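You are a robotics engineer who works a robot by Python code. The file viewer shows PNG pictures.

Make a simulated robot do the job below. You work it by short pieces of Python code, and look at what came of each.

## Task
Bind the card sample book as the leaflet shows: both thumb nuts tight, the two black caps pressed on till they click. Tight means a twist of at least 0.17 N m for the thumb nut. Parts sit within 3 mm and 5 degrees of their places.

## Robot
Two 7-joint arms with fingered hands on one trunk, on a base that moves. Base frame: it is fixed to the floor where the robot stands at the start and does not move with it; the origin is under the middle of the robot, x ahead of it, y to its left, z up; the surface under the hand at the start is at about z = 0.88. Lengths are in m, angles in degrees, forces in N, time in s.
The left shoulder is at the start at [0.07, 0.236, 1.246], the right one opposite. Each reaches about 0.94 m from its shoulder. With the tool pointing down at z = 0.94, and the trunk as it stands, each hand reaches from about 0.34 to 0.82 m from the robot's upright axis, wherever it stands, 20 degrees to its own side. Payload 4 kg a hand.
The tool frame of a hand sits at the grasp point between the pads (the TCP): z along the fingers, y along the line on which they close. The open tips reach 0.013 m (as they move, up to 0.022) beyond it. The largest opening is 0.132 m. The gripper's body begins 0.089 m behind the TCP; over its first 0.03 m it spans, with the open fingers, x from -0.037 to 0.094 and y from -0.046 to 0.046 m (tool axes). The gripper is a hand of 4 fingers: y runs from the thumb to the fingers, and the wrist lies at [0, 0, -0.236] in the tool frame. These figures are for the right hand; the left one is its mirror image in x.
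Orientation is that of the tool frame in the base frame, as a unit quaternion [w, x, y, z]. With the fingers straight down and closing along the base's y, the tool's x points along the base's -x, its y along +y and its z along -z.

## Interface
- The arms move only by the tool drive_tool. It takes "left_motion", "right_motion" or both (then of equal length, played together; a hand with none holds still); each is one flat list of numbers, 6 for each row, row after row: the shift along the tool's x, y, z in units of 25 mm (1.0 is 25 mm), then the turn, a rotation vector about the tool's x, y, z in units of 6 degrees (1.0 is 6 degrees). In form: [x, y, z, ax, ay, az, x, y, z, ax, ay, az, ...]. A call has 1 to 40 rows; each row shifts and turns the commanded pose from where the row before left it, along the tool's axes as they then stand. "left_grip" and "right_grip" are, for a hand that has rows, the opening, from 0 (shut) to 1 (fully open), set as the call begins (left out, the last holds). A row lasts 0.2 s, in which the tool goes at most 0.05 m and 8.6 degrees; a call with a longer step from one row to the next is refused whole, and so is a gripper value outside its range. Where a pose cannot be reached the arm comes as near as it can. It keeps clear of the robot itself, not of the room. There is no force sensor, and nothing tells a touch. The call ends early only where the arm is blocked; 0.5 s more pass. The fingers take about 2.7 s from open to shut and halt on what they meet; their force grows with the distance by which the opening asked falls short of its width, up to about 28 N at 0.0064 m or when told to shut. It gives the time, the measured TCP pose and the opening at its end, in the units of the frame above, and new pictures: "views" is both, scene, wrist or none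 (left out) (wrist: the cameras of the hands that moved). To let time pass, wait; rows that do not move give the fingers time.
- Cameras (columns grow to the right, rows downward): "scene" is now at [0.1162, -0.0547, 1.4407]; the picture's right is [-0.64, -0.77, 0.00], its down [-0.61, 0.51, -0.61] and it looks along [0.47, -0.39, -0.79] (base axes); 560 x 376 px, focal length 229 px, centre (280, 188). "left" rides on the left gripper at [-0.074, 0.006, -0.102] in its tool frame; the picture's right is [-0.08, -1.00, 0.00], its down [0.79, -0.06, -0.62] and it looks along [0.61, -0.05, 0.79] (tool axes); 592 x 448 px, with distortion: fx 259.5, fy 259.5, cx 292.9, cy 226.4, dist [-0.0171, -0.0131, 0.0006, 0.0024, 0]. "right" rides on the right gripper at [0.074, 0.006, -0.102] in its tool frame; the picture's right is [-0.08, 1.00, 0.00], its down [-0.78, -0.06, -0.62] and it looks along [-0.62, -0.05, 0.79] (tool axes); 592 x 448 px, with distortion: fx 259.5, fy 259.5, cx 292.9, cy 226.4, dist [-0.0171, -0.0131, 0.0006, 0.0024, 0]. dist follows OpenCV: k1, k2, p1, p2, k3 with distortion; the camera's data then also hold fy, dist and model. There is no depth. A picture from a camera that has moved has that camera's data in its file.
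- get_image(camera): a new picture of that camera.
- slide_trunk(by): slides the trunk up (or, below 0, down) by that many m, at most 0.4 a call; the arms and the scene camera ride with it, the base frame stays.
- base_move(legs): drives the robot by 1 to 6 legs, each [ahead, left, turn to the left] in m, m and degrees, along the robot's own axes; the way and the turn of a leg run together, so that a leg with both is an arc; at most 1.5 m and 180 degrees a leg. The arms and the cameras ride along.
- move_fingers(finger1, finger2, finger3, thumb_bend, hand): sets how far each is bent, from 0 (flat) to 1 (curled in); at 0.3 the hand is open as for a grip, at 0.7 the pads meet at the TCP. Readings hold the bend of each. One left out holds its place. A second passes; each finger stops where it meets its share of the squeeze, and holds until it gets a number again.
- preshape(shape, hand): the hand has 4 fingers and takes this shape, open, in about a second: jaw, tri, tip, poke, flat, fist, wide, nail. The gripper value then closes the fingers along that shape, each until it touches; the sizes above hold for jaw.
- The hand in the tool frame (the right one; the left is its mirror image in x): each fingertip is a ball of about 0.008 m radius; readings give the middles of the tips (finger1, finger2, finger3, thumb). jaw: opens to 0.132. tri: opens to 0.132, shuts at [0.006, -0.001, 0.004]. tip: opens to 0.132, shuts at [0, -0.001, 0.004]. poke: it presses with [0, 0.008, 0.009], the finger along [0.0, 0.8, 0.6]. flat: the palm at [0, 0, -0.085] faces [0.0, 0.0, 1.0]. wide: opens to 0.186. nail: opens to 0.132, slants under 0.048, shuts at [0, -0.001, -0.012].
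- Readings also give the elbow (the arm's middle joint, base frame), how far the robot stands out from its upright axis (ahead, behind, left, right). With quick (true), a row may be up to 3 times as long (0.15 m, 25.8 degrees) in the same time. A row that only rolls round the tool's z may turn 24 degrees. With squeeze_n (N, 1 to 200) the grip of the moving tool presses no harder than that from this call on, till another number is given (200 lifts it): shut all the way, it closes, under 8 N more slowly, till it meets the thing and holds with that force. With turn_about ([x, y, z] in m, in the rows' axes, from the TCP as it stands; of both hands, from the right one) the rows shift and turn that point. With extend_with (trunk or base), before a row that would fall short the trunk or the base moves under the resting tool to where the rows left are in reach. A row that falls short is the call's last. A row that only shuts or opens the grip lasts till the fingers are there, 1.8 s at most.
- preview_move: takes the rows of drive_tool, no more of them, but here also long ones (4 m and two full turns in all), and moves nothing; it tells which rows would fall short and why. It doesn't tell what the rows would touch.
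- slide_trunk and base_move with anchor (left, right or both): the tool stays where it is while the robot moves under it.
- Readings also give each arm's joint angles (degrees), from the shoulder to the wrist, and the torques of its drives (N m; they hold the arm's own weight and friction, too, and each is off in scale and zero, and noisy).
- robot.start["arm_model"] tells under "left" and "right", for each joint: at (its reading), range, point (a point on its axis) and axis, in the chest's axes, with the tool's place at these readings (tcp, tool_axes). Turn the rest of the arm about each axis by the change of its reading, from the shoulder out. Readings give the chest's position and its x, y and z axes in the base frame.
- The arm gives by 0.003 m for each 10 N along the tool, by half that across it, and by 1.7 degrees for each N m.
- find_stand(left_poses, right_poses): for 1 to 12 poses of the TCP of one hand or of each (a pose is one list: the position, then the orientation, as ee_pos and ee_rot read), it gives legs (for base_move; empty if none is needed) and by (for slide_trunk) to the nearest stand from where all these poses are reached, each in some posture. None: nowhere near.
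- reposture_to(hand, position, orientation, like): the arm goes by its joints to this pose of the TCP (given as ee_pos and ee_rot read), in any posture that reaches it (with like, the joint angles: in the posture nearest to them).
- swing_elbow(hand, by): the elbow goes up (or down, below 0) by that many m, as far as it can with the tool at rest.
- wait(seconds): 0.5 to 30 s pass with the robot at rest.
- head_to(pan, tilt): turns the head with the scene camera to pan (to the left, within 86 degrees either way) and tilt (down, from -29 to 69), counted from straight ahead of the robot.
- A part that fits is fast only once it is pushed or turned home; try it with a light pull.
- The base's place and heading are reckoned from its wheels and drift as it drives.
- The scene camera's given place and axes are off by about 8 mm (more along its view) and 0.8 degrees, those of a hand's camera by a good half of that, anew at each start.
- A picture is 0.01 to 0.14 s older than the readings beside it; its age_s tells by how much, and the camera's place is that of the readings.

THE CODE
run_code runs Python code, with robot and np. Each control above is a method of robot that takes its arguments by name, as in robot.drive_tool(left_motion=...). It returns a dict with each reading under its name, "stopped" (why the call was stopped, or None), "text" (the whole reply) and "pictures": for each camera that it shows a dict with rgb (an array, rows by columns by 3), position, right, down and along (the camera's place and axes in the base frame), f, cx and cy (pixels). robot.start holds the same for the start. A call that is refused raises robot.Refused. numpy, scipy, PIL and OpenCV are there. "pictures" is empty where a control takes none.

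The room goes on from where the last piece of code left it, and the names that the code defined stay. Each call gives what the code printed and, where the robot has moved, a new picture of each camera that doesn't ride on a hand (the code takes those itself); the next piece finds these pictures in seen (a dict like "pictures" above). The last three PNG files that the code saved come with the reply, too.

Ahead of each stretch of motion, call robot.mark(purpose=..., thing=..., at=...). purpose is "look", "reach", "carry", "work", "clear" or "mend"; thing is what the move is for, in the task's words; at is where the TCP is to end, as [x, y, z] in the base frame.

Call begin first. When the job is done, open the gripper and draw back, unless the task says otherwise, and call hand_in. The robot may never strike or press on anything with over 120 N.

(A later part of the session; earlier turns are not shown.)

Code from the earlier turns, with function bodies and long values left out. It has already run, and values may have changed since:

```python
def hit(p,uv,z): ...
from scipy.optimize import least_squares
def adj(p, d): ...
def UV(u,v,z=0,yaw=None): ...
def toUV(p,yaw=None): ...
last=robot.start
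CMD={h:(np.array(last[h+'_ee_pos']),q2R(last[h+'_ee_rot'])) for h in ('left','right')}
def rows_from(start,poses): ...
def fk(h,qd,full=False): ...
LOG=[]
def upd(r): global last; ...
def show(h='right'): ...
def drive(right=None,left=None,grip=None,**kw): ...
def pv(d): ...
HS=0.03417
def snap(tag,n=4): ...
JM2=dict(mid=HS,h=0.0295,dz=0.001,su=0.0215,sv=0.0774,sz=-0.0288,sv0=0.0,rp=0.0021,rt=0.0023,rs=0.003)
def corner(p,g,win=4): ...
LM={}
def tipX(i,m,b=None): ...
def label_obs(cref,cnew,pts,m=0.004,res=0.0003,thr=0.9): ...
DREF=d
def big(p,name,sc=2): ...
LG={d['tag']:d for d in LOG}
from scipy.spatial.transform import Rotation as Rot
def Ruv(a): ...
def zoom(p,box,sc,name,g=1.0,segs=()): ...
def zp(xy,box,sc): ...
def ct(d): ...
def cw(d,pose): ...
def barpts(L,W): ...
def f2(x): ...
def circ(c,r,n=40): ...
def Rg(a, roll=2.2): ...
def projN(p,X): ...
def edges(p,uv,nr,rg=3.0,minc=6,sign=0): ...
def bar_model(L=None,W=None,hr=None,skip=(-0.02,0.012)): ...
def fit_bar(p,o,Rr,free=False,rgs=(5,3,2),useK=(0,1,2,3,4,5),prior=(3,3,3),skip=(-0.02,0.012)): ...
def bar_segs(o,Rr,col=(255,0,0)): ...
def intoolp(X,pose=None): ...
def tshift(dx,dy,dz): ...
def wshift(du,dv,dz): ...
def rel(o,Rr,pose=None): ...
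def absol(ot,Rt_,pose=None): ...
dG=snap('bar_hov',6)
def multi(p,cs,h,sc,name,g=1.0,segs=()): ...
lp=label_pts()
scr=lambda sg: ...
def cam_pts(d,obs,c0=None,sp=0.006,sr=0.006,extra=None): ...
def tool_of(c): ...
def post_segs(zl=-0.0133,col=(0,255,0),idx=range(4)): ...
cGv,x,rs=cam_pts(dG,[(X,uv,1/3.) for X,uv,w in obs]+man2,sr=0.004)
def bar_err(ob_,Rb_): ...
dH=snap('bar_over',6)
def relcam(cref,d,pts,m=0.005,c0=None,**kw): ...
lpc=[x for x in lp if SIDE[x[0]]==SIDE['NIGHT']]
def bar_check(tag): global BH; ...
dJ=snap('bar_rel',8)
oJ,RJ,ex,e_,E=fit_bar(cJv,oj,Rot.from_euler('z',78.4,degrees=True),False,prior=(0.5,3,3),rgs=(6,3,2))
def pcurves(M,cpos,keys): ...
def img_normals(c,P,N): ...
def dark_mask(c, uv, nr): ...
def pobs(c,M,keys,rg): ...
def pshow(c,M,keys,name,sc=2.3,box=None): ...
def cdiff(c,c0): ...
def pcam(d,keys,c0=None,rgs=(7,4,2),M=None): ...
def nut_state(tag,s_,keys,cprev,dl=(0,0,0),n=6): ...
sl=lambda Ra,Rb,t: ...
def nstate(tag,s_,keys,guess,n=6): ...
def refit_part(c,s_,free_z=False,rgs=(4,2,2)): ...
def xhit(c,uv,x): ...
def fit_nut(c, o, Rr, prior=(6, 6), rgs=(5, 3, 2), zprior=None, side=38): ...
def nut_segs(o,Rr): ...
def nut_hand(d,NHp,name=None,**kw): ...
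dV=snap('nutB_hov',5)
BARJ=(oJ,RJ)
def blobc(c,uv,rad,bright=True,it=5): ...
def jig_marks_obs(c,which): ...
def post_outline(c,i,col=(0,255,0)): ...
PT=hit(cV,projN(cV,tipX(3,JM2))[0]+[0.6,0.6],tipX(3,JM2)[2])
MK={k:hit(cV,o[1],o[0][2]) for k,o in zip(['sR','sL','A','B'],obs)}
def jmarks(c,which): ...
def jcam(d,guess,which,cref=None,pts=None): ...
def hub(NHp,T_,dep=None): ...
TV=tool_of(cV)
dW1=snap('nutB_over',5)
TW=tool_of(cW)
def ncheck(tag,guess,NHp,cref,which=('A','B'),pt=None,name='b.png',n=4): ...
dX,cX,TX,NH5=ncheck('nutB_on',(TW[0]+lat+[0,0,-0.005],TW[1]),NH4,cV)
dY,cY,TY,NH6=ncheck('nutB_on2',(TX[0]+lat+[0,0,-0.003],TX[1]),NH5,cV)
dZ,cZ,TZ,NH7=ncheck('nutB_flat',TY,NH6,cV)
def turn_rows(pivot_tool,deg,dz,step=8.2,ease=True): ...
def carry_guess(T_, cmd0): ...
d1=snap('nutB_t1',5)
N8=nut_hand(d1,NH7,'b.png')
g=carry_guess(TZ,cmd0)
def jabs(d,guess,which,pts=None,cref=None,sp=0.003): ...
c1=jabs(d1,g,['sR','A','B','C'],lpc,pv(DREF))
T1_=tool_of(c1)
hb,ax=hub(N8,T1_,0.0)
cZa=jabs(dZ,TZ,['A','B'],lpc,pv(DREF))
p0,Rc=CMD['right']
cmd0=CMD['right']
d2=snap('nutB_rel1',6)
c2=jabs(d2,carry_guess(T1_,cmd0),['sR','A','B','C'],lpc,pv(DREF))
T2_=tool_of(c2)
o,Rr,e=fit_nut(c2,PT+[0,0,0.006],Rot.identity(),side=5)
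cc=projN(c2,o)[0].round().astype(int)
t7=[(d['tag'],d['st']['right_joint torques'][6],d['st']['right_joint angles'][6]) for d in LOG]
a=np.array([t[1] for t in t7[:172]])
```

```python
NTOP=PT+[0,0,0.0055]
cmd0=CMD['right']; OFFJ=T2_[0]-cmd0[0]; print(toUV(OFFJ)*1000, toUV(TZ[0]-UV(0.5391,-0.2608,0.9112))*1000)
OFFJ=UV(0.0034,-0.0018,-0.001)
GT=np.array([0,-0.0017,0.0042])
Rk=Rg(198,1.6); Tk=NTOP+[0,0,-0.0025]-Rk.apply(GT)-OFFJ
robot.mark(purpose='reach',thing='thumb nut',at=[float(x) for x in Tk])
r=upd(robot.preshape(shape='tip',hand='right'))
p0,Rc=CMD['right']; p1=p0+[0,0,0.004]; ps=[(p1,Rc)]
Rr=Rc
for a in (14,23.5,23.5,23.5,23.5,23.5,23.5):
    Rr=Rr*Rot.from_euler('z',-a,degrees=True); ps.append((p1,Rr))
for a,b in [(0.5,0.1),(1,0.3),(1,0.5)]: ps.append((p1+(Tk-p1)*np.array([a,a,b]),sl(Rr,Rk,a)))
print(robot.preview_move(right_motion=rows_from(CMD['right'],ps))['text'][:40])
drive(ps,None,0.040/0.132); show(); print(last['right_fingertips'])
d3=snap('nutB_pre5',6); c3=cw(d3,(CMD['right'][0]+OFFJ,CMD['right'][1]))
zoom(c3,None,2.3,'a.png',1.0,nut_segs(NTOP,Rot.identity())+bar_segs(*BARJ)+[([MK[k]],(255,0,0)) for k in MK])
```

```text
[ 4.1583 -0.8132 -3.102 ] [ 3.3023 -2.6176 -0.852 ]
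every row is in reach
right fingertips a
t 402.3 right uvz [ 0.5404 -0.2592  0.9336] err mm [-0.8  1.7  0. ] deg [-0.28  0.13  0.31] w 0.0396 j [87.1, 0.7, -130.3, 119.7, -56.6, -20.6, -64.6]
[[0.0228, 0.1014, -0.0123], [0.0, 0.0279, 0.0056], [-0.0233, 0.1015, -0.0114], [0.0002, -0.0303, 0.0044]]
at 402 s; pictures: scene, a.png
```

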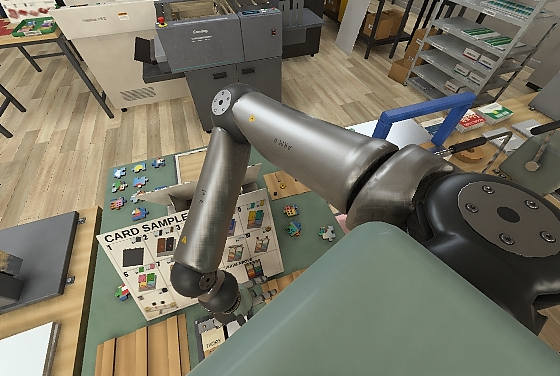

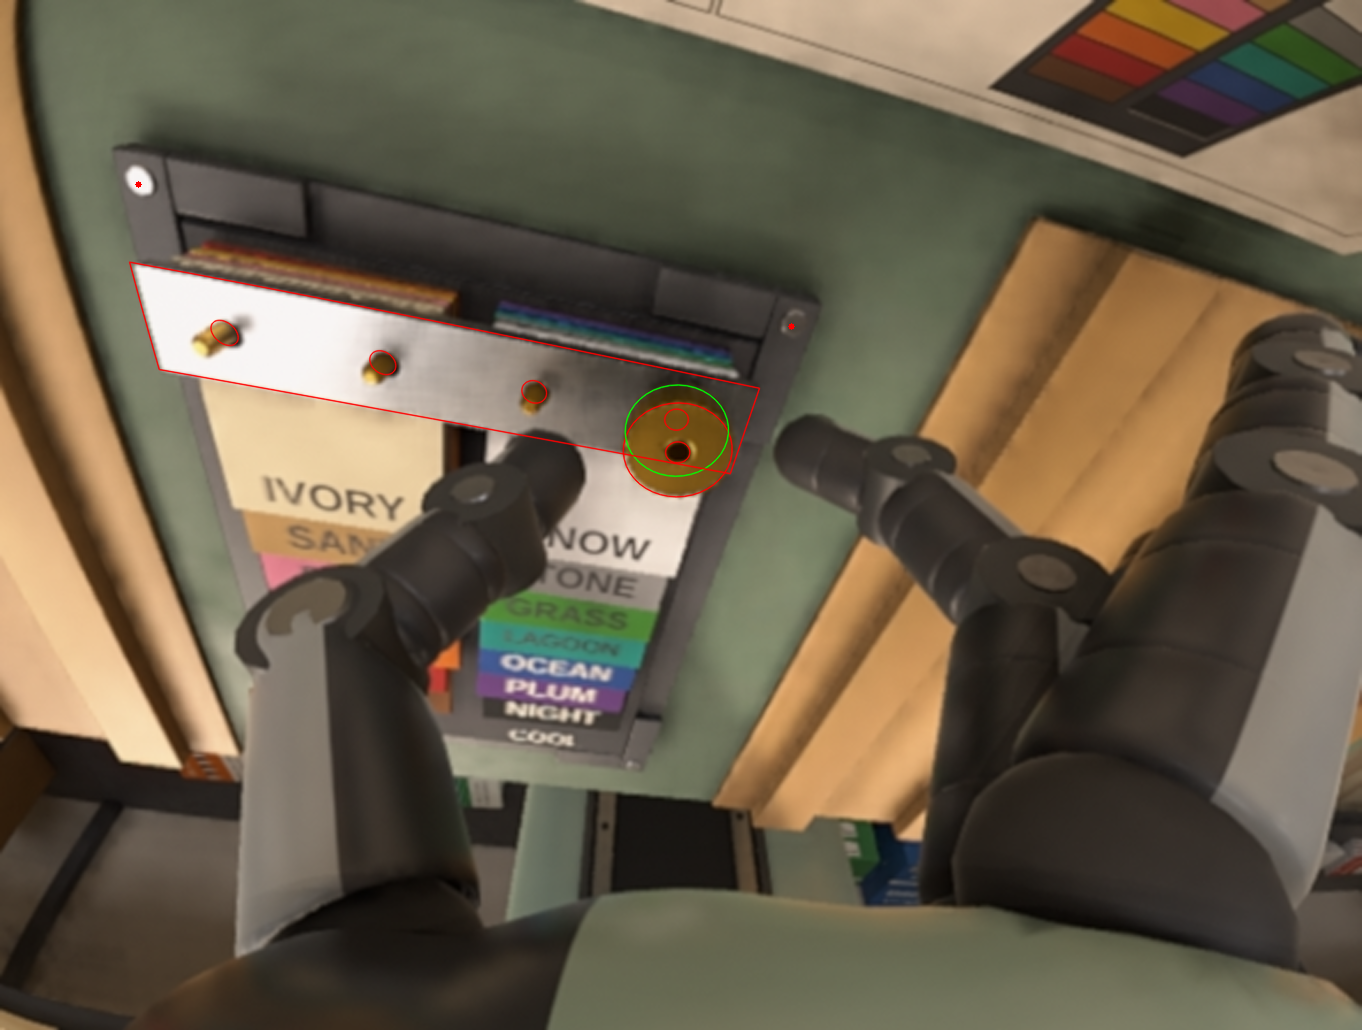

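```python
def barcam(d,guess,marks=('sR','sL','A','B','C'),hide=(),rgs=(4,2,2),labels=True):
    c0=cw(d,guess); c=c0; P,N,K=bar_model(skip=(1,1)); m=K<2; P=P[m]; N=N[m]
    Pw=BARJ[0]+BARJ[1].apply(P); Nw=BARJ[1].apply(N)
    for rg in rgs:
        uv,nr=img_normals(c,Pw,Nw); E,ok=edges(c,uv,nr,rg,minc=6)
        T_=tool_of(c); w=d['st']['right_gripper_width']/2
        for X,r_ in list(hide)+[(T_[0]+T_[1].apply(t),0.013) for t in (d['st']['right_fingertips'][1],d['st']['right_fingertips'][3])]:
            g=projN(c,X)[0]; ok&=np.linalg.norm(uv-g,axis=1)>r_*259.5/((X-c['position'])@c['along'])
        o=[]
        for k in marks:
            try:
                X=scr(-1 if k=='sR' else 1) if k[0]=='s' else LM[k]; g=projN(c,X)[0]
                if not(12<g[0]<580 and 12<g[1]<436): continue
                q=blobc(c,g,0.003*259.5/((X-c['position'])@c['along'])) if k[0]=='s' else np.array(corner(c,g),float).ravel()
                if np.all(np.isfinite(q)) and np.linalg.norm(q-g)<5: o.append((X,q))
            except Exception: pass
        if labels: o+=[(X,q) for k,X,q in label_obs(cGv,c,lpc,m=0.003)]
        OX=np.array([a for a,b in o]).reshape(-1,3); OU=np.array([b for a,b in o]).reshape(-1,2)
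        def f(x):
            c2=adj(c,x); dd=cdiff(c2,c0)
            return np.r_[((projN(c2,Pw)-E)*nr).sum(1)[ok],(projN(c2,OX)-OU).ravel()*0.7 if len(o) else [],dd[:3]/0.003*0.3,dd[3:]/0.005*0.3]
        so=least_squares(f,np.zeros(6),x_scale=1e-3,loss='soft_l1',f_scale=0.3); c=adj(c,so.x)
    print('barcam',ok.sum(),len(o),(cdiff(c,c0)*1000).round(1),np.median(np.abs(so.fun)).round(2)); return c
import warnings; warnings.filterwarnings('ignore')
c3=barcam(d3,(CMD['right'][0]+OFFJ,CMD['right'][1]),hide=[(NTOP-[0,0,0.004],0.017)]); T3_=tool_of(c3)
def nut_height(c,i,z0,name=None):
    t=tipX(i,JM2); a=BARJ[0]+BARJ[1].apply([(1.5-i)*HS,0,0]); ax=(t[:2]+a[:2])/2
    o,Rr,e=fit_nut(c,np.r_[ax,z0],Rot.identity(),prior=(0.3,0.3),side=20)
    g=projN(c,o)[0]; zs=np.linspace(z0-0.006,z0+0.006,241); dd=np.linalg.norm(projN(c,np.c_[np.tile(ax,(241,1)),zs])-g,axis=1); z=zs[dd.argmin()]
    print('nut top over bar: by size %.2f, by parallax %.2f (miss %.2f px); offset uv'%((o[2]-oJ[2])*1000,(z-oJ[2])*1000,dd.min()),(toUV(o)[:2]-toUV(np.r_[ax,0])[:2]).round(4)*1000,round(e,2))
    if name: cc=g.round().astype(int); zoom(c,(cc[0]-90,cc[1]-60,cc[0]+90,cc[1]+60),7,name,1.5,nut_segs(o,Rr)+bar_segs(*BARJ,col=(0,255,255)))
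    return hit(c,g,z)
NTOP=nut_height(c3,3,NTOP[2],'b.png'); print('in tool',intoolp(NTOP,T3_)*1000,'bar top z',oJ[2],'tip',PT[2])
multi(c3,[projN(c3,tipX(i,JM2))[0] for i in range(3)],14,16,'a.png',1.0,sum([post_outline(c3,i) for i in range(3)],[]))
```

```text
barcam 59 11 [ 1.7  0.5 -0.4  1.5  8.   3.5] 0.17
nut top over bar: by size 14.40, by parallax 13.91 (miss 0.33 px); offset uv [0.2 0.2] 0.3
in tool [-0.3943 -1.5463  9.2002] bar top z 0.9095106677432458 tip 0.9186158348670811
at 402 s; pictures: b.png, a.png
```

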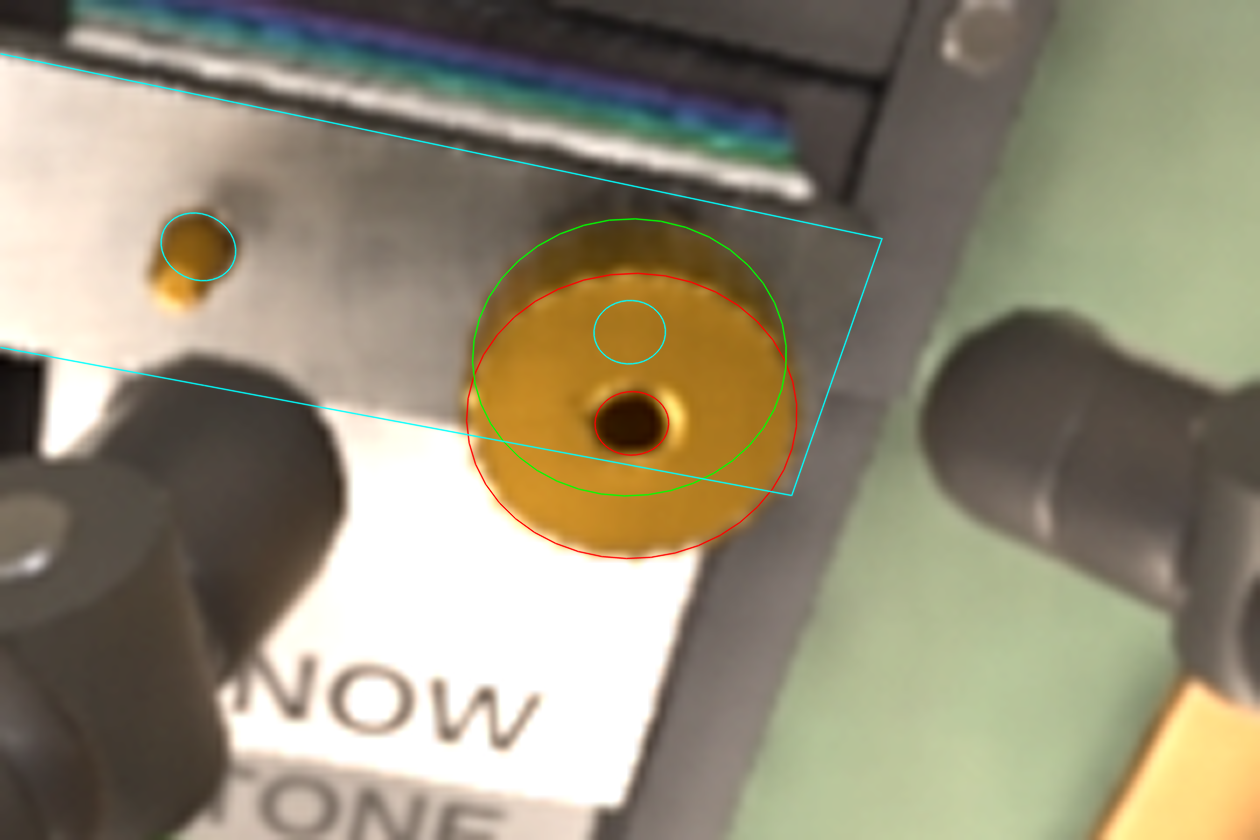

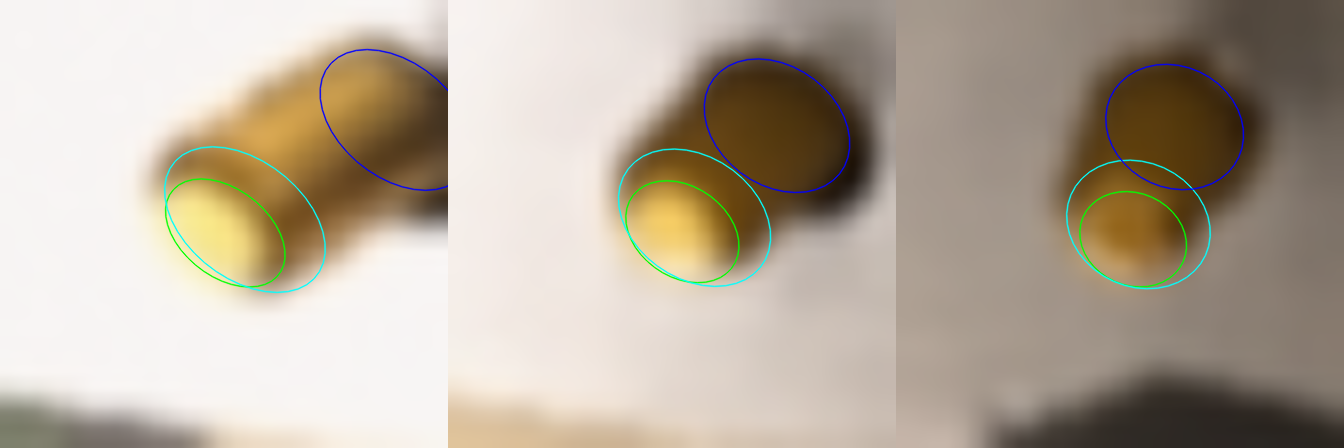

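```python
cmd0=CMD['right']; p0,Rc=cmd0; lat=Rc.apply([-0.0002,0,0])
drive([(p0+lat+[0,0,-z],Rc) for z in (0.002,0.005,0.0063)],None,0.031/0.132)
drive([CMD['right']],None,0.0,squeeze_n=14); show(); print(last['right_fingertips'],last['right_bend'],last['right_joint torques'])
d4=snap('nutB_grip2',5); c4=barcam(d4,carry_guess(T3_,cmd0),hide=[(NTOP-[0,0,0.004],0.017)]); T4_=tool_of(c4)
NTOP=nut_height(c4,3,NTOP[2],'b.png'); print('in tool',intoolp(NTOP,T4_)*1000,'balls over bar',[round(1000*((T4_[0]+T4_[1].apply(t))[2]-oJ[2]),1) for t in [(0,0.017,0.0054),(0,-0.02,0.0033)]])
big(d4['p'],'a.png',2)
```

```text
t 404.8 right uvz [ 0.5385 -0.2597  0.927 ] err mm [-2.6  1.3 -0.3] deg [-0.28  0.13  0.19] w 0.0215 j [86.3, 0.7, -130.9, 119.0, -56.1, -21.2, -65.2]
[[0.024, 0.09, -0.0025], [-0.0001, 0.0171, 0.0048], [-0.0228, 0.0895, -0.0015], [0.0, -0.0201, 0.0026]] [0.14, 0.65, 0.15, 0.63] [17.27, -1.68, 6.62, 3.92, -0.34, -0.03, 0.1]
barcam 70 10 [-1.   0.3  0.1 -7.  -0.8  0.8] 0.16
nut top over bar: by size 16.19, by parallax 13.96 (miss 0.90 px); offset uv [1.3 0.8] 0.24
in tool [ 0.7501 -2.0762  2.9454] balls over bar [np.float64(12.1), np.float64(13.0)]
at 405 s; pictures: scene, b.png, a.png
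```

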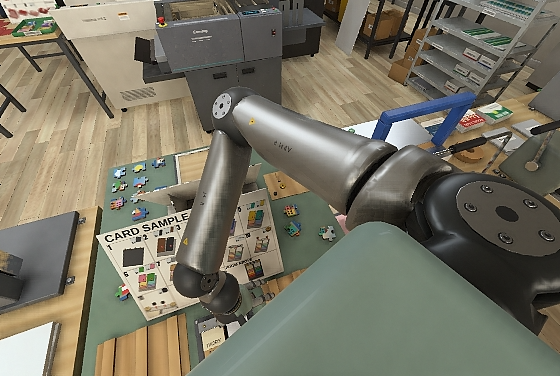

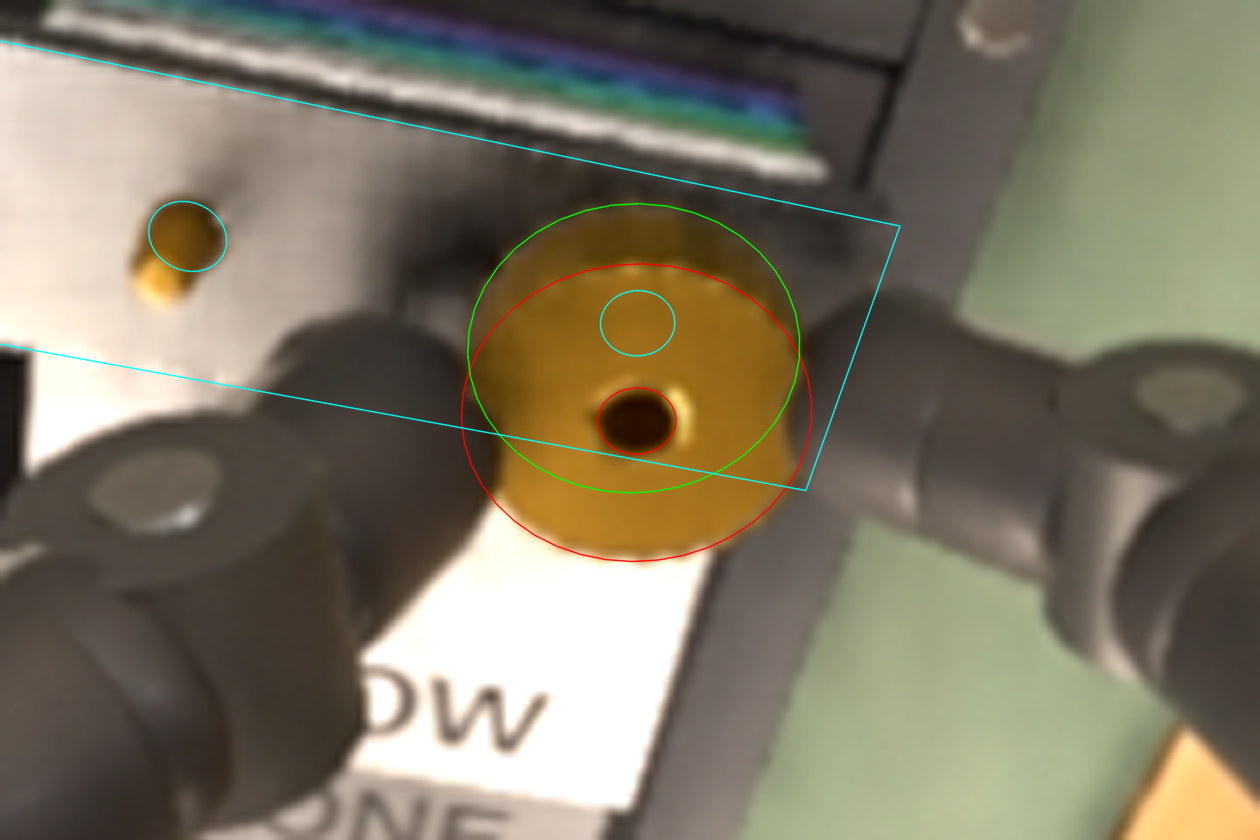

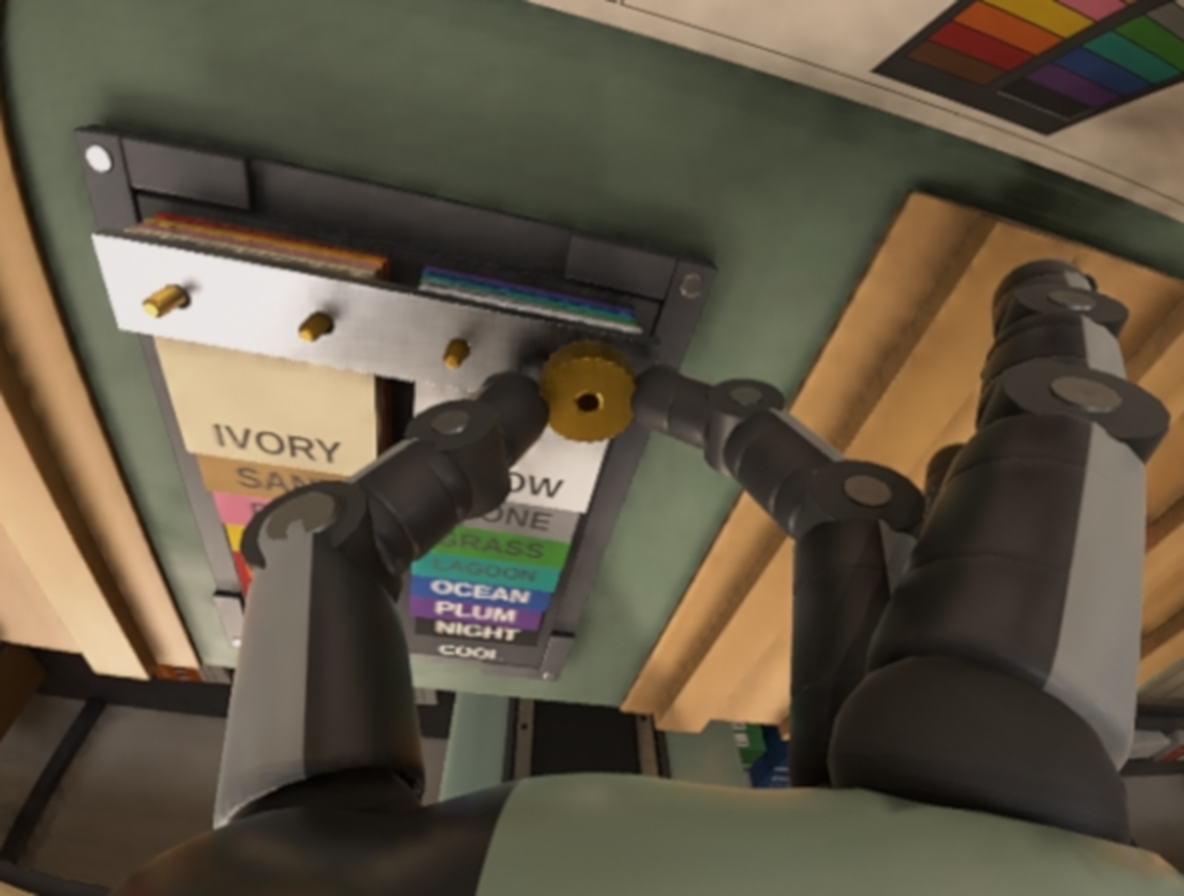

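```python
robot.mark(purpose='work',thing='thumb nut',at=[float(x) for x in CMD['right'][0]])
cmd0=CMD['right']; PIV=np.array([0.0004,-0.002,0.004])
drive(turn_rows(PIV,100,-0.0005)); show(); print(last['right_fingertips'],last['right_bend'],last['right_joint torques'])
d5=snap('nutB_t2',5); c5=barcam(d5,carry_guess(T4_,cmd0),hide=[(NTOP-[0,0,0.004],0.017)]); T5_=tool_of(c5)
NTOP=nut_height(c5,3,NTOP[2]-0.001,'b.png'); print('in tool',intoolp(NTOP,T5_)*1000,'balls over bar',[round(1000*((T5_[0]+T5_[1].apply(t))[2]-oJ[2]),1) for t in [(0,0.017,0.0054),(0,-0.02,0.0033)]])
big(d5['p'],'a.png',2)
```

```text
t 408.2 right uvz [ 0.5392 -0.2565  0.9264] err mm [ 0.3  2.4 -0.4] deg [-0.29 -0.11 -0.13] w 0.0203 j [75.7, 10.3, -119.6, 117.5, -66.6, -25.8, 27.2]
[[0.0224, 0.0774, 0.003], [0.0004, 0.016, 0.0048], [-0.0242, 0.0778, 0.0045], [0.0, -0.0201, 0.0026]] [0.26, 0.66, 0.27, 0.63] [14.18, -2.8, 6.0, 5.82, -0.41, 0.91, 0.17]
barcam 73 7 [ 0.3  2.6 -0.6 -3.9  0.4 -1.5] 0.28
nut top over bar: by size 15.02, by parallax 14.86 (miss 0.26 px); offset uv [ 0.1 -0.1] 0.18
in tool [ 2.9504 -2.1795  0.6511] balls over bar [np.float64(10.7), np.float64(11.6)]
at 408 s; pictures: scene, b.png, a.png
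```

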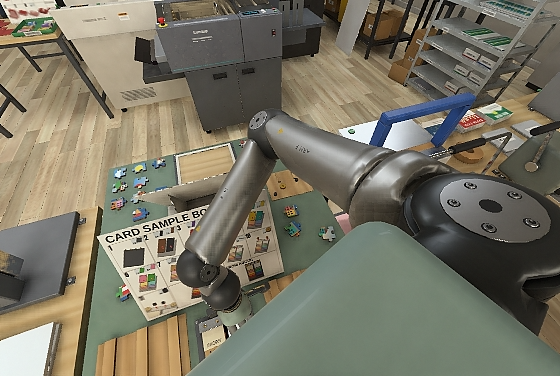

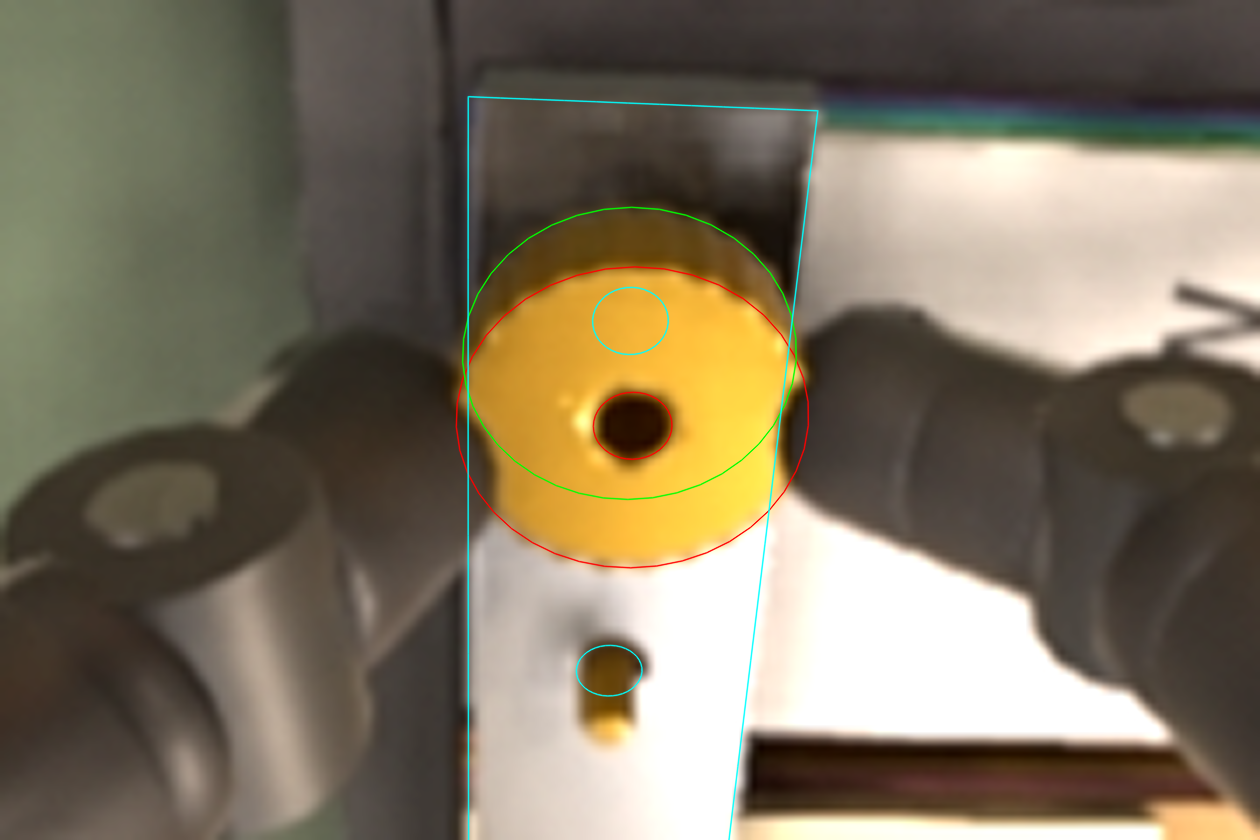

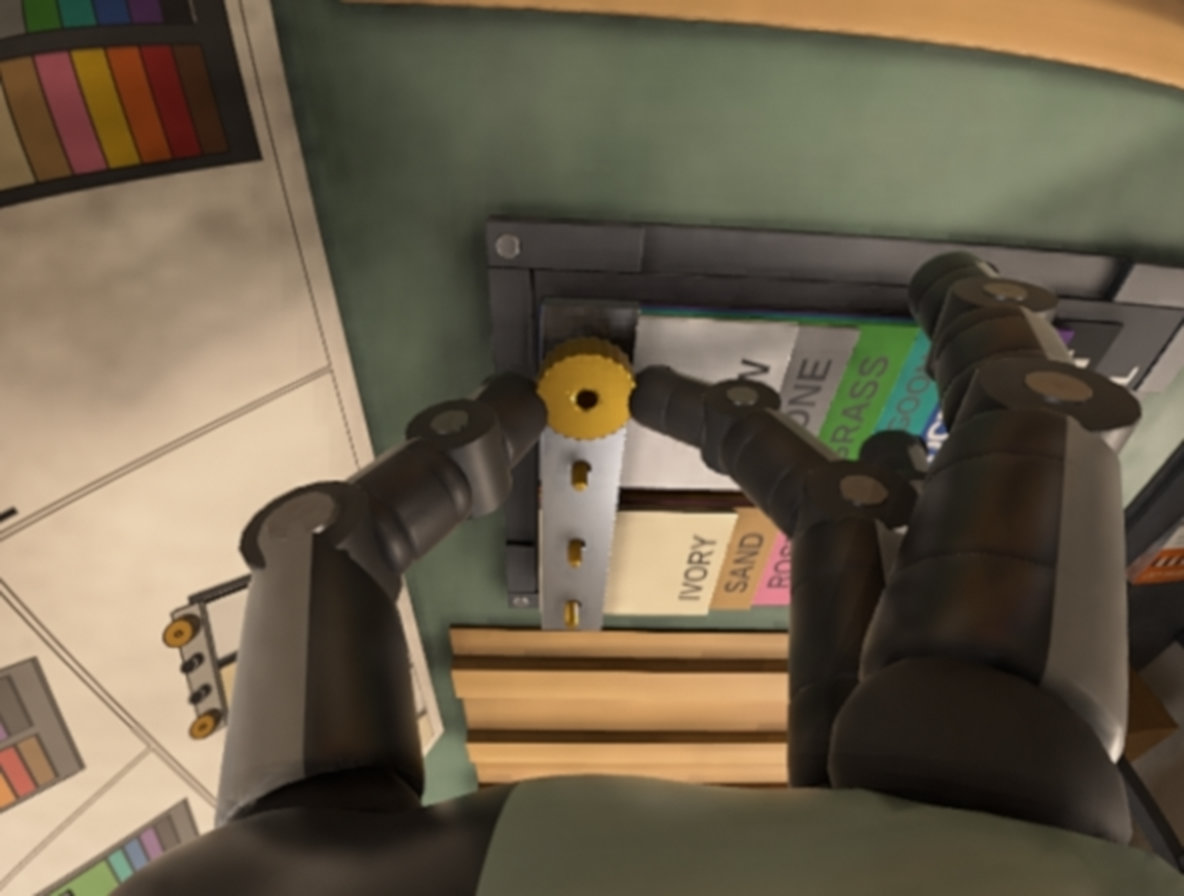

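```python
cmd0=CMD['right']; ps=turn_rows(np.array([0.0006,-0.0021,0.004]),38,0.0)
n=len(ps); ps=[(p+UV(0,-0.0015,0)*min(1,(i+1)/2),r_) for i,(p,r_) in enumerate(ps)]
drive(ps); show(); print(last['right_fingertips'],last['right_bend'],last['right_joint torques'])
d6=snap('nutB_t3',5); c6=barcam(d6,carry_guess(T5_,cmd0),hide=[(NTOP-[0,0,0.004],0.017)]); T6_=tool_of(c6)
NTOP=nut_height(c6,3,oJ[2]+0.013,'b.png'); print('in tool',intoolp(NTOP,T6_)*1000,'balls over bar',[round(1000*((T6_[0]+T6_[1].apply(t))[2]-oJ[2]),1) for t in [(0,0.017,0.0054),(0,-0.02,0.0033)]])
big(d6['p'],'a.png',2)
```

```text
t 409.7 right uvz [ 0.5395 -0.2564  0.9271] err mm [-0.   2.8  0.3] deg [-0.05 -0.27 -0.1 ] w 0.0203 j [72.3, 13.0, -116.0, 118.0, -69.5, -28.8, 63.4]
[[0.0224, 0.0774, 0.003], [0.0004, 0.016, 0.0048], [-0.0242, 0.0778, 0.0045], [0.0, -0.0201, 0.0026]] [0.26, 0.66, 0.27, 0.63] [13.35, -3.01, 5.97, 6.36, -0.23, 1.17, 0.15]
barcam 67 18 [  0.4   2.8   2.3 -19.6  -7.9  -0.5] 0.26
nut top over bar: by size 16.77, by parallax 15.65 (miss 0.37 px); offset uv [-0.5 -0.5] 0.23
in tool [ 2.4278 -2.1028  1.6047] balls over bar [np.float64(12.1), np.float64(13.7)]
at 410 s; pictures: scene, b.png, a.png
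```

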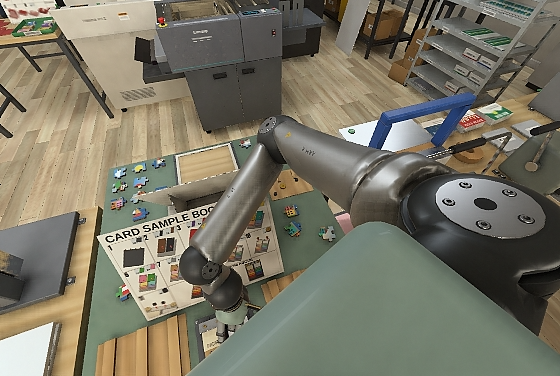

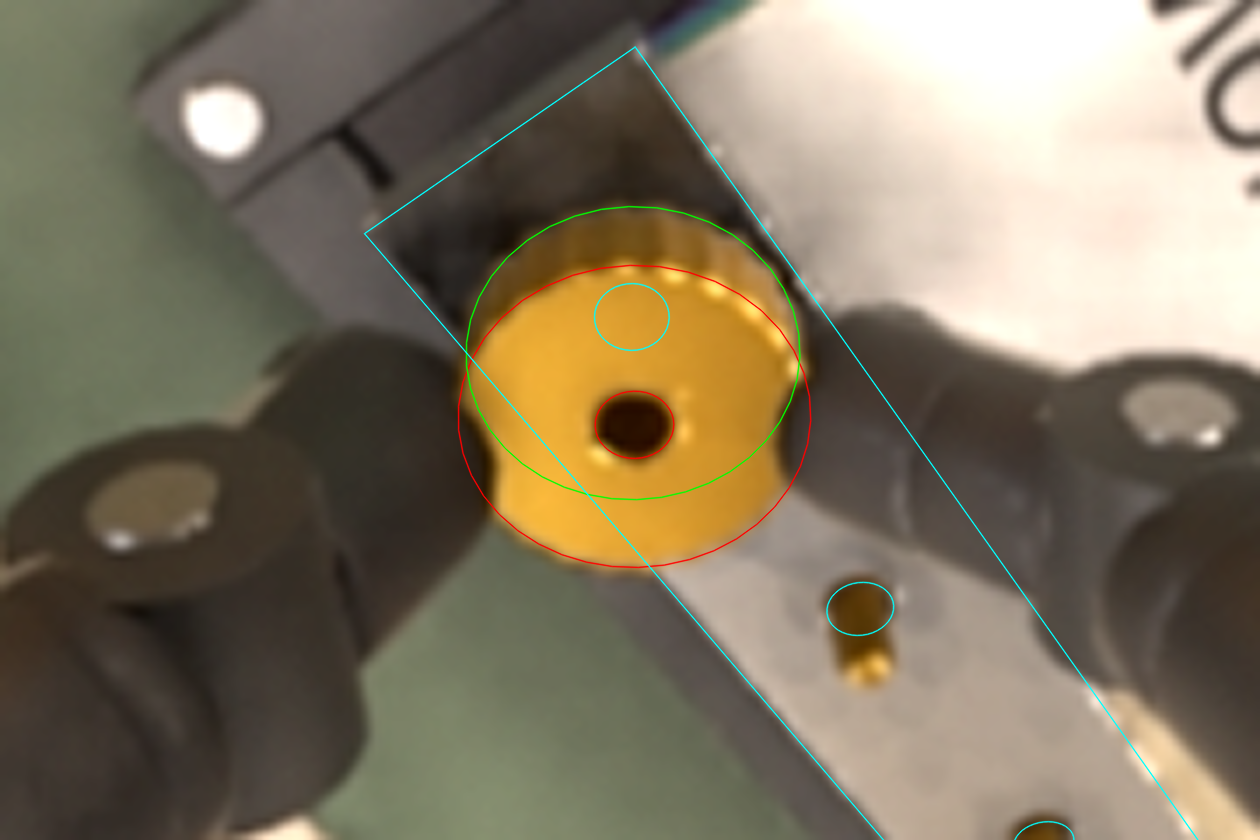

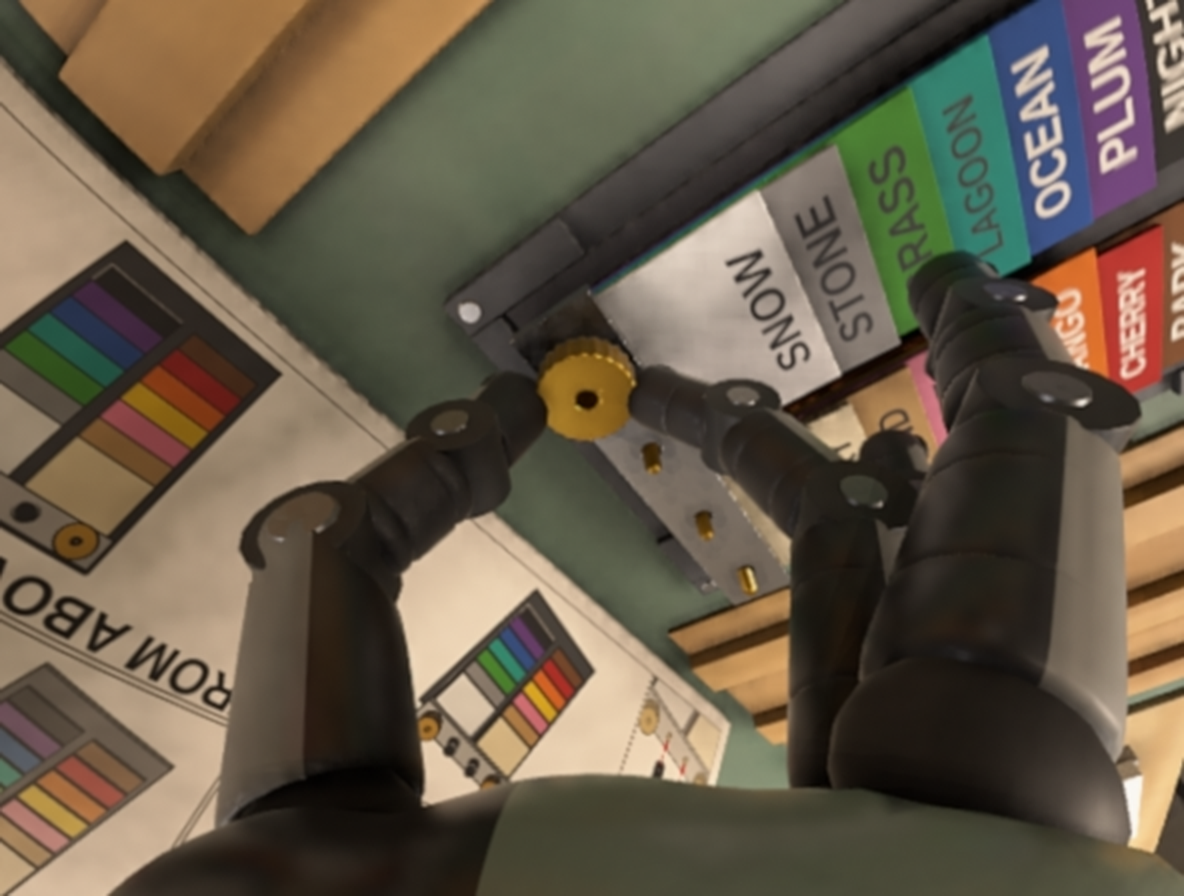

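```python
def jac(st):
    q=np.array(st['right_joint angles']); o,Rr,pts,axs=fk('right',q,True); Cx=np.array(st['chest axes']).T
    return np.array([toUV(Cx@np.cross(a,o-p)) for p,a in zip(pts,axs)]),np.array([toUV(Cx@a) for a in axs])
for d in [dG,dH,dJ,dV,dW1,dX,dY,dZ,d1,d2,d3,d4,d5,d6]:
    st=d['st']; print('%-12s'%d['tag'],st['right_joint torques'],toUV(np.array(st['right_ee_pos'])).round(4))
Jv,Jw=jac(d6['st']); print(Jv.round(3))
ref=np.mean([np.array(d['st']['right_joint torques']) for d in (dV,dW1,d2)],0)
for d in (dX,dY,dZ,d1,d4,d5,d6):
    Jv,Jw=jac(d['st']); dt=np.array(d['st']['right_joint torques'])-ref; w=1/np.array([1.0,0.7,0.5,0.5,0.15,0.15])
    F=np.linalg.lstsq(Jv[:6]*w[:,None],dt[:6]*w,rcond=None)[0]; print(d['tag'],'force on the nut (u,v,z)',F.round(1),(Jv[:6]@F-dt[:6]).round(2))
```

```text
bar_hov      [16.35, -2.82, 7.86, 4.85, 0.11, 0.07, 0.1] [ 0.5168 -0.207   0.9407]
bar_over     [17.05, -3.53, 7.95, 4.67, 0.08, 0.07, 0.14] [ 0.54   -0.2081  0.9277]
bar_rel      [17.13, -2.64, 8.02, 4.11, 0.0, 0.25, 0.06] [ 0.5407 -0.2083  0.9427]
nutB_hov     [15.75, -2.08, 7.22, 4.96, 0.01, 0.03, 0.07] [ 0.5395 -0.2626  0.9378]
nutB_over    [15.44, -2.09, 6.79, 5.66, 0.07, -0.02, 0.06] [ 0.5407 -0.2615  0.9181]
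nutB_on      [15.68, -2.36, 6.77, 5.39, -0.01, 0.01, 0.08] [ 0.54   -0.2609  0.9124]
nutB_on2     [15.56, -2.02, 6.39, 5.27, -0.26, 0.17, 0.08] [ 0.5397 -0.2609  0.9103]
nutB_flat    [15.95, -2.56, 6.54, 5.56, -0.41, 0.2, 0.09] [ 0.5398 -0.2609  0.9102]
nutB_t1      [15.27, -2.87, 7.47, 5.58, -0.1, 0.26, 0.16] [ 0.539  -0.257   0.9104]
nutB_rel1    [16.69, -2.04, 7.36, 4.77, -0.14, 0.18, 0.09] [ 0.5403 -0.2565  0.9354]
nutB_pre5    [16.19, -1.75, 6.33, 3.88, -0.05, 0.07, 0.13] [ 0.5404 -0.2592  0.9336]
nutB_grip2   [17.27, -1.68, 6.62, 3.92, -0.34, -0.03, 0.1] [ 0.5385 -0.2597  0.927 ]
nutB_t2      [14.18, -2.8, 6.0, 5.82, -0.41, 0.91, 0.17] [ 0.5392 -0.2565  0.9264]
nutB_t3      [13.35, -3.01, 5.97, 6.36, -0.23, 1.17, 0.15] [ 0.5395 -0.2564  0.9271]
[[ 0.486  0.177  0.203]
 [ 0.299 -0.265 -0.06 ]
 [ 0.022  0.456  0.23 ]
 [-0.371 -0.084  0.144]
 [-0.157  0.239  0.006]
 [-0.198 -0.13   0.002]
 [ 0.    -0.    -0.   ]]
nutB_on force on the nut (u,v,z) [-0.1  0.  -0.5] [ 0.13  0.29  0.24 -0.3   0.    0.08]
nutB_on2 force on the nut (u,v,z) [-0.  -1.  -0.6] [ 0.07  0.25  0.12 -0.13  0.01  0.04]
nutB_flat force on the nut (u,v,z) [ 0.  -1.5  1.5] [ 0.03  0.83  0.19 -0.09  0.04  0.05]
nutB_t1 force on the nut (u,v,z) [-0.7 -0.5  2.1] [ 0.67  0.59 -0.11  0.13  0.05  0.01]
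nutB_grip2 force on the nut (u,v,z) [ 1.5 -0.2 -1.2] [-0.86  0.05 -0.06  0.55 -0.02 -0.14]
nutB_t2 force on the nut (u,v,z) [-2.1 -2.9 -0.1] [ 0.23  0.81 -0.2   0.42  0.06 -0.05]
nutB_t3 force on the nut (u,v,z) [-3.5 -2.9  0.1] [ 0.42  0.67 -0.23  0.34  0.06 -0.04]
at 410 s; pictures: none, as the robot has not moved
```

```python
def fest(st):
    Jv,Jw=jac(st); dt=np.array(st['right_joint torques'])-ref; w=1/np.array([1.0,0.7,0.5,0.5,0.15,0.15])
    return np.linalg.lstsq(Jv[:6]*w[:,None],dt[:6]*w,rcond=None)[0]
cmd0=CMD['right']; ps=turn_rows(np.array([0.0,-0.0021,0.004]),90,0.0002)
ps=[(p+UV(0.0014,0.0017,0)*min(1,(i+1)/2),r_) for i,(p,r_) in enumerate(ps)]
print(robot.preview_move(right_motion=rows_from(CMD['right'],ps))['text'][:40])
drive(ps); show(); print(last['right_fingertips'],last['right_joint torques'],fest(last))
d7=snap('nutB_t4',5); c7=barcam(d7,carry_guess(T6_,cmd0),hide=[(NTOP-[0,0,0.004],0.017)],labels=False); T7_=tool_of(c7)
NTOP=nut_height(c7,3,oJ[2]+0.014,'b.png'); print('in tool',intoolp(NTOP,T7_)*1000,'balls over bar',[round(1000*((T7_[0]+T7_[1].apply(t))[2]-oJ[2]),1) for t in [(0,0.017,0.0054),(0,-0.02,0.0033)]])
big(d7['p'],'a.png',2)
for d in (d4,d5,d6,d7): print(d['tag'],blobc(d['p'],projN(ct(d),np.array([0.0007,-0.002,0.003]))[0],4.5))
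```

```text
every row is in reach
right fingertips a
t 412.4 right uvz [ 0.5437 -0.2582  0.9268] err mm [-0.  -1.4 -0.2] deg [-0.47 -0.04 -0.1 ] w 0.0203 j [69.6, 13.4, -113.8, 117.7, -73.4, -32.1, 153.9]
[[0.0224, 0.0774, 0.003], [0.0004, 0.016, 0.0048], [-0.0242, 0.0778, 0.0045], [0.0, -0.0201, 0.0026]] [15.1, -3.59, 8.54, 6.06, 0.85, -0.05, 0.12] [-1.7018  2.7275  1.3732]
barcam 60 3 [  0.9   4.7   0.9 -16.9   2.7 -19. ] 0.17
nut top over bar: by size 15.71, by parallax 11.60 (miss 1.73 px); offset uv [-2.5  1. ] 0.62
in tool [-1.4379 -8.7083  7.4361] balls over bar [np.float64(13.6), np.float64(15.7)]
nutB_grip2 [293.373  200.9944]
nutB_t2 [293.0732 199.3195]
nutB_t3 [293.0412 199.3162]
nutB_t4 [292.5577 198.25  ]
at 412 s; pictures: scene, b.png, a.png
```

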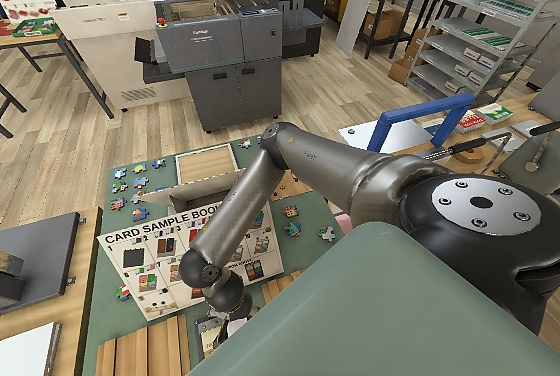

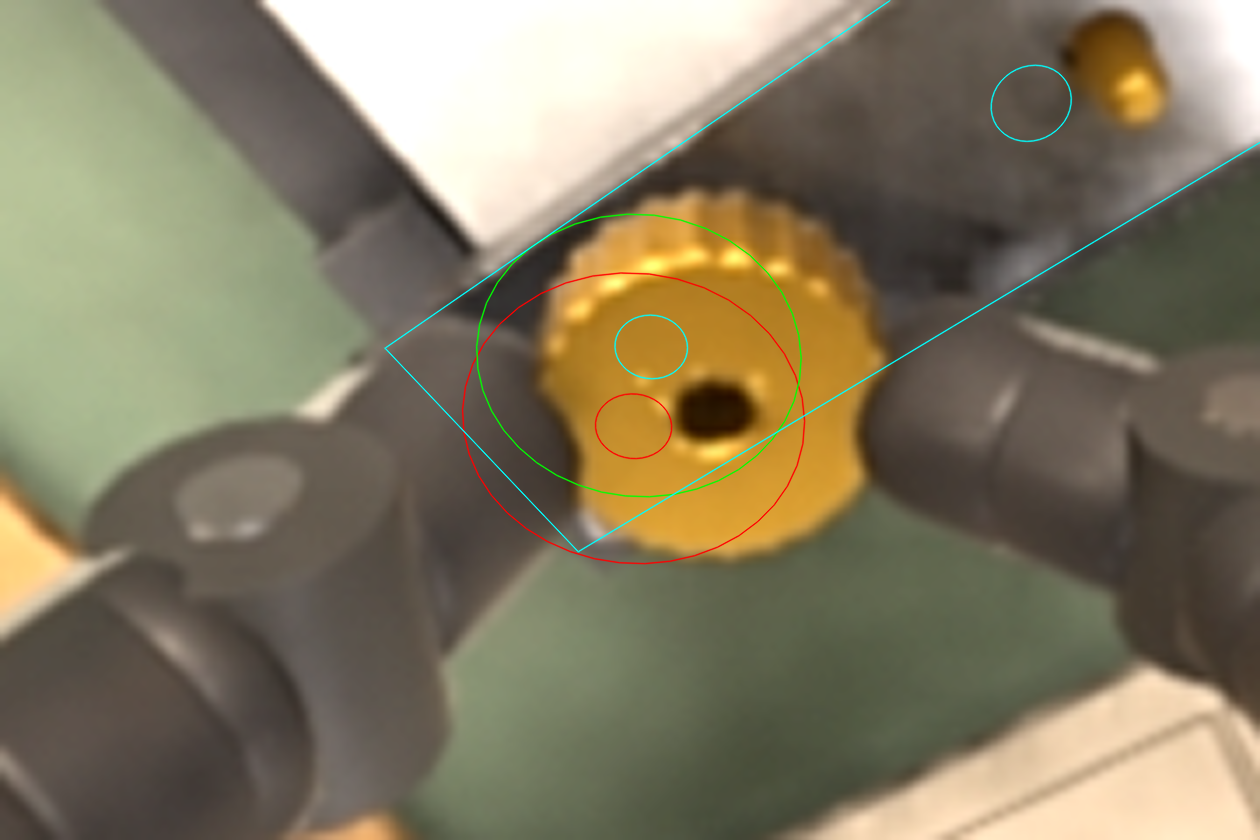

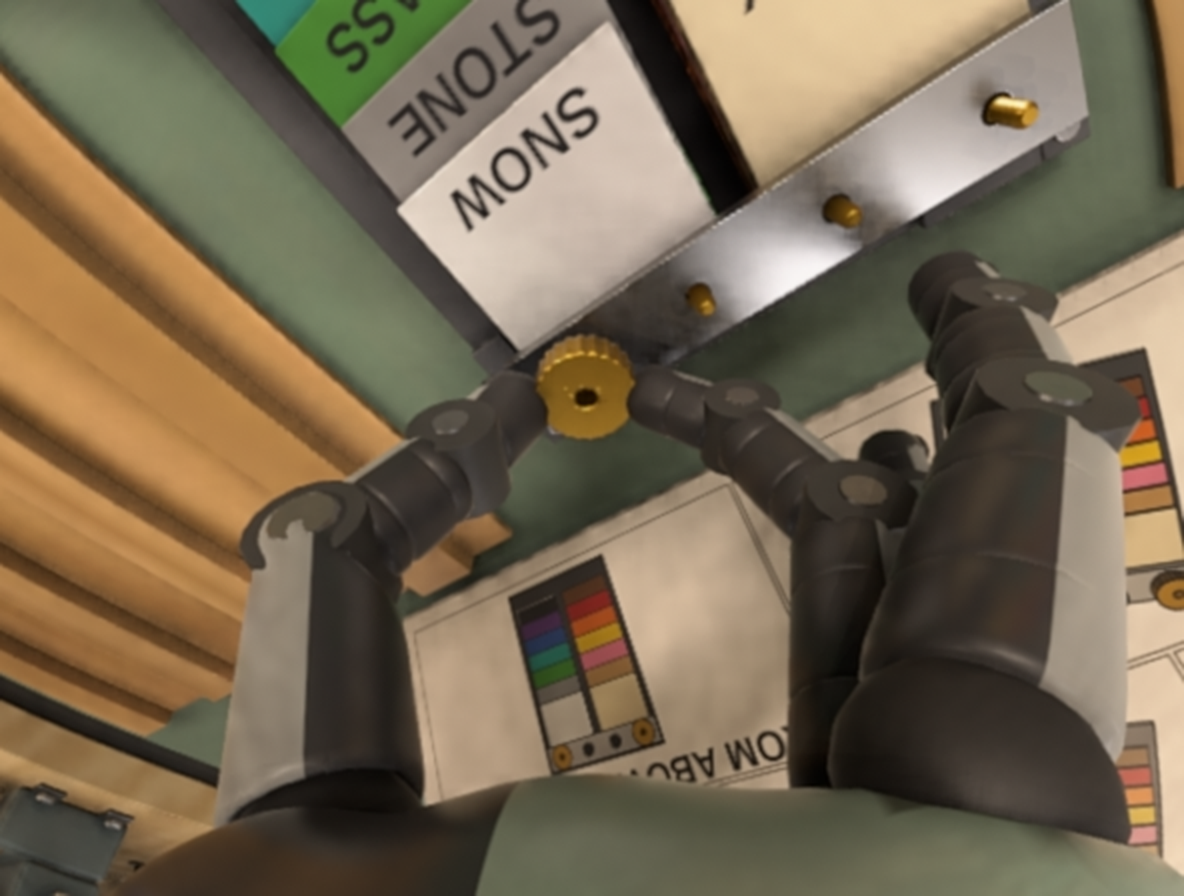

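```python
def rguess(d):
    st=d['st']; return (np.array(st['right_ee_pos'])+OFFR,CMD['right'][1])
print([toUV(T_[0]-np.array(d['st']['right_ee_pos']))*1000 for T_,d in [(T3_,d3),(T4_,d4),(T5_,d5),(T6_,d6),(T2_,d2),(TZ,dZ),(TW,dW1),(TV,dV)]])
OFFR=UV(0.0038,-0.002,-0.0012)
c7=barcam(d7,rguess(d7),hide=[(PT,0.017)],labels=False,rgs=(7,4,2,2)); T7_=tool_of(c7)
NTOP=nut_height(c7,3,oJ[2]+0.013,'b.png'); print('in tool',intoolp(NTOP,T7_)*1000,'balls over bar',[round(1000*((T7_[0]+T7_[1].apply(t))[2]-oJ[2]),1) for t in [(0,0.017,0.0054),(0,-0.02,0.0033)]])
zoom(c7,None,2.3,'a.png',1.0,bar_segs(*BARJ)+[([LM[k]],(255,0,0)) for k in LM]+[(circ(tipX(i,JM2),0.0017),(0,255,0)) for i in range(3)])
```

```text
[array([ 4.9887, -2.9074, -0.9508]), array([ 5.9324, -3.1334, -0.5169]), array([ 2.9431, -2.0637, -1.3008]), array([ 4.3293, -1.5058, -0.3192]), array([ 4.5166, -1.3233, -2.2582]), array([ 2.5692, -2.5547,  0.148 ]), array([ 2.6211, -1.9723,  1.1026]), array([ 3.2564, -2.0292, -0.6084])]
barcam 70 4 [ 1.  -0.5 -0.2  0.7 -1.3 -3.4] 0.13
nut top over bar: by size 15.83, by parallax 14.55 (miss 0.16 px); offset uv [-0.6  0.5] 0.26
in tool [ 3.1579 -2.445   1.3193] balls over bar [np.float64(11.0), np.float64(12.1)]
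at 412 s; pictures: b.png, a.png
```

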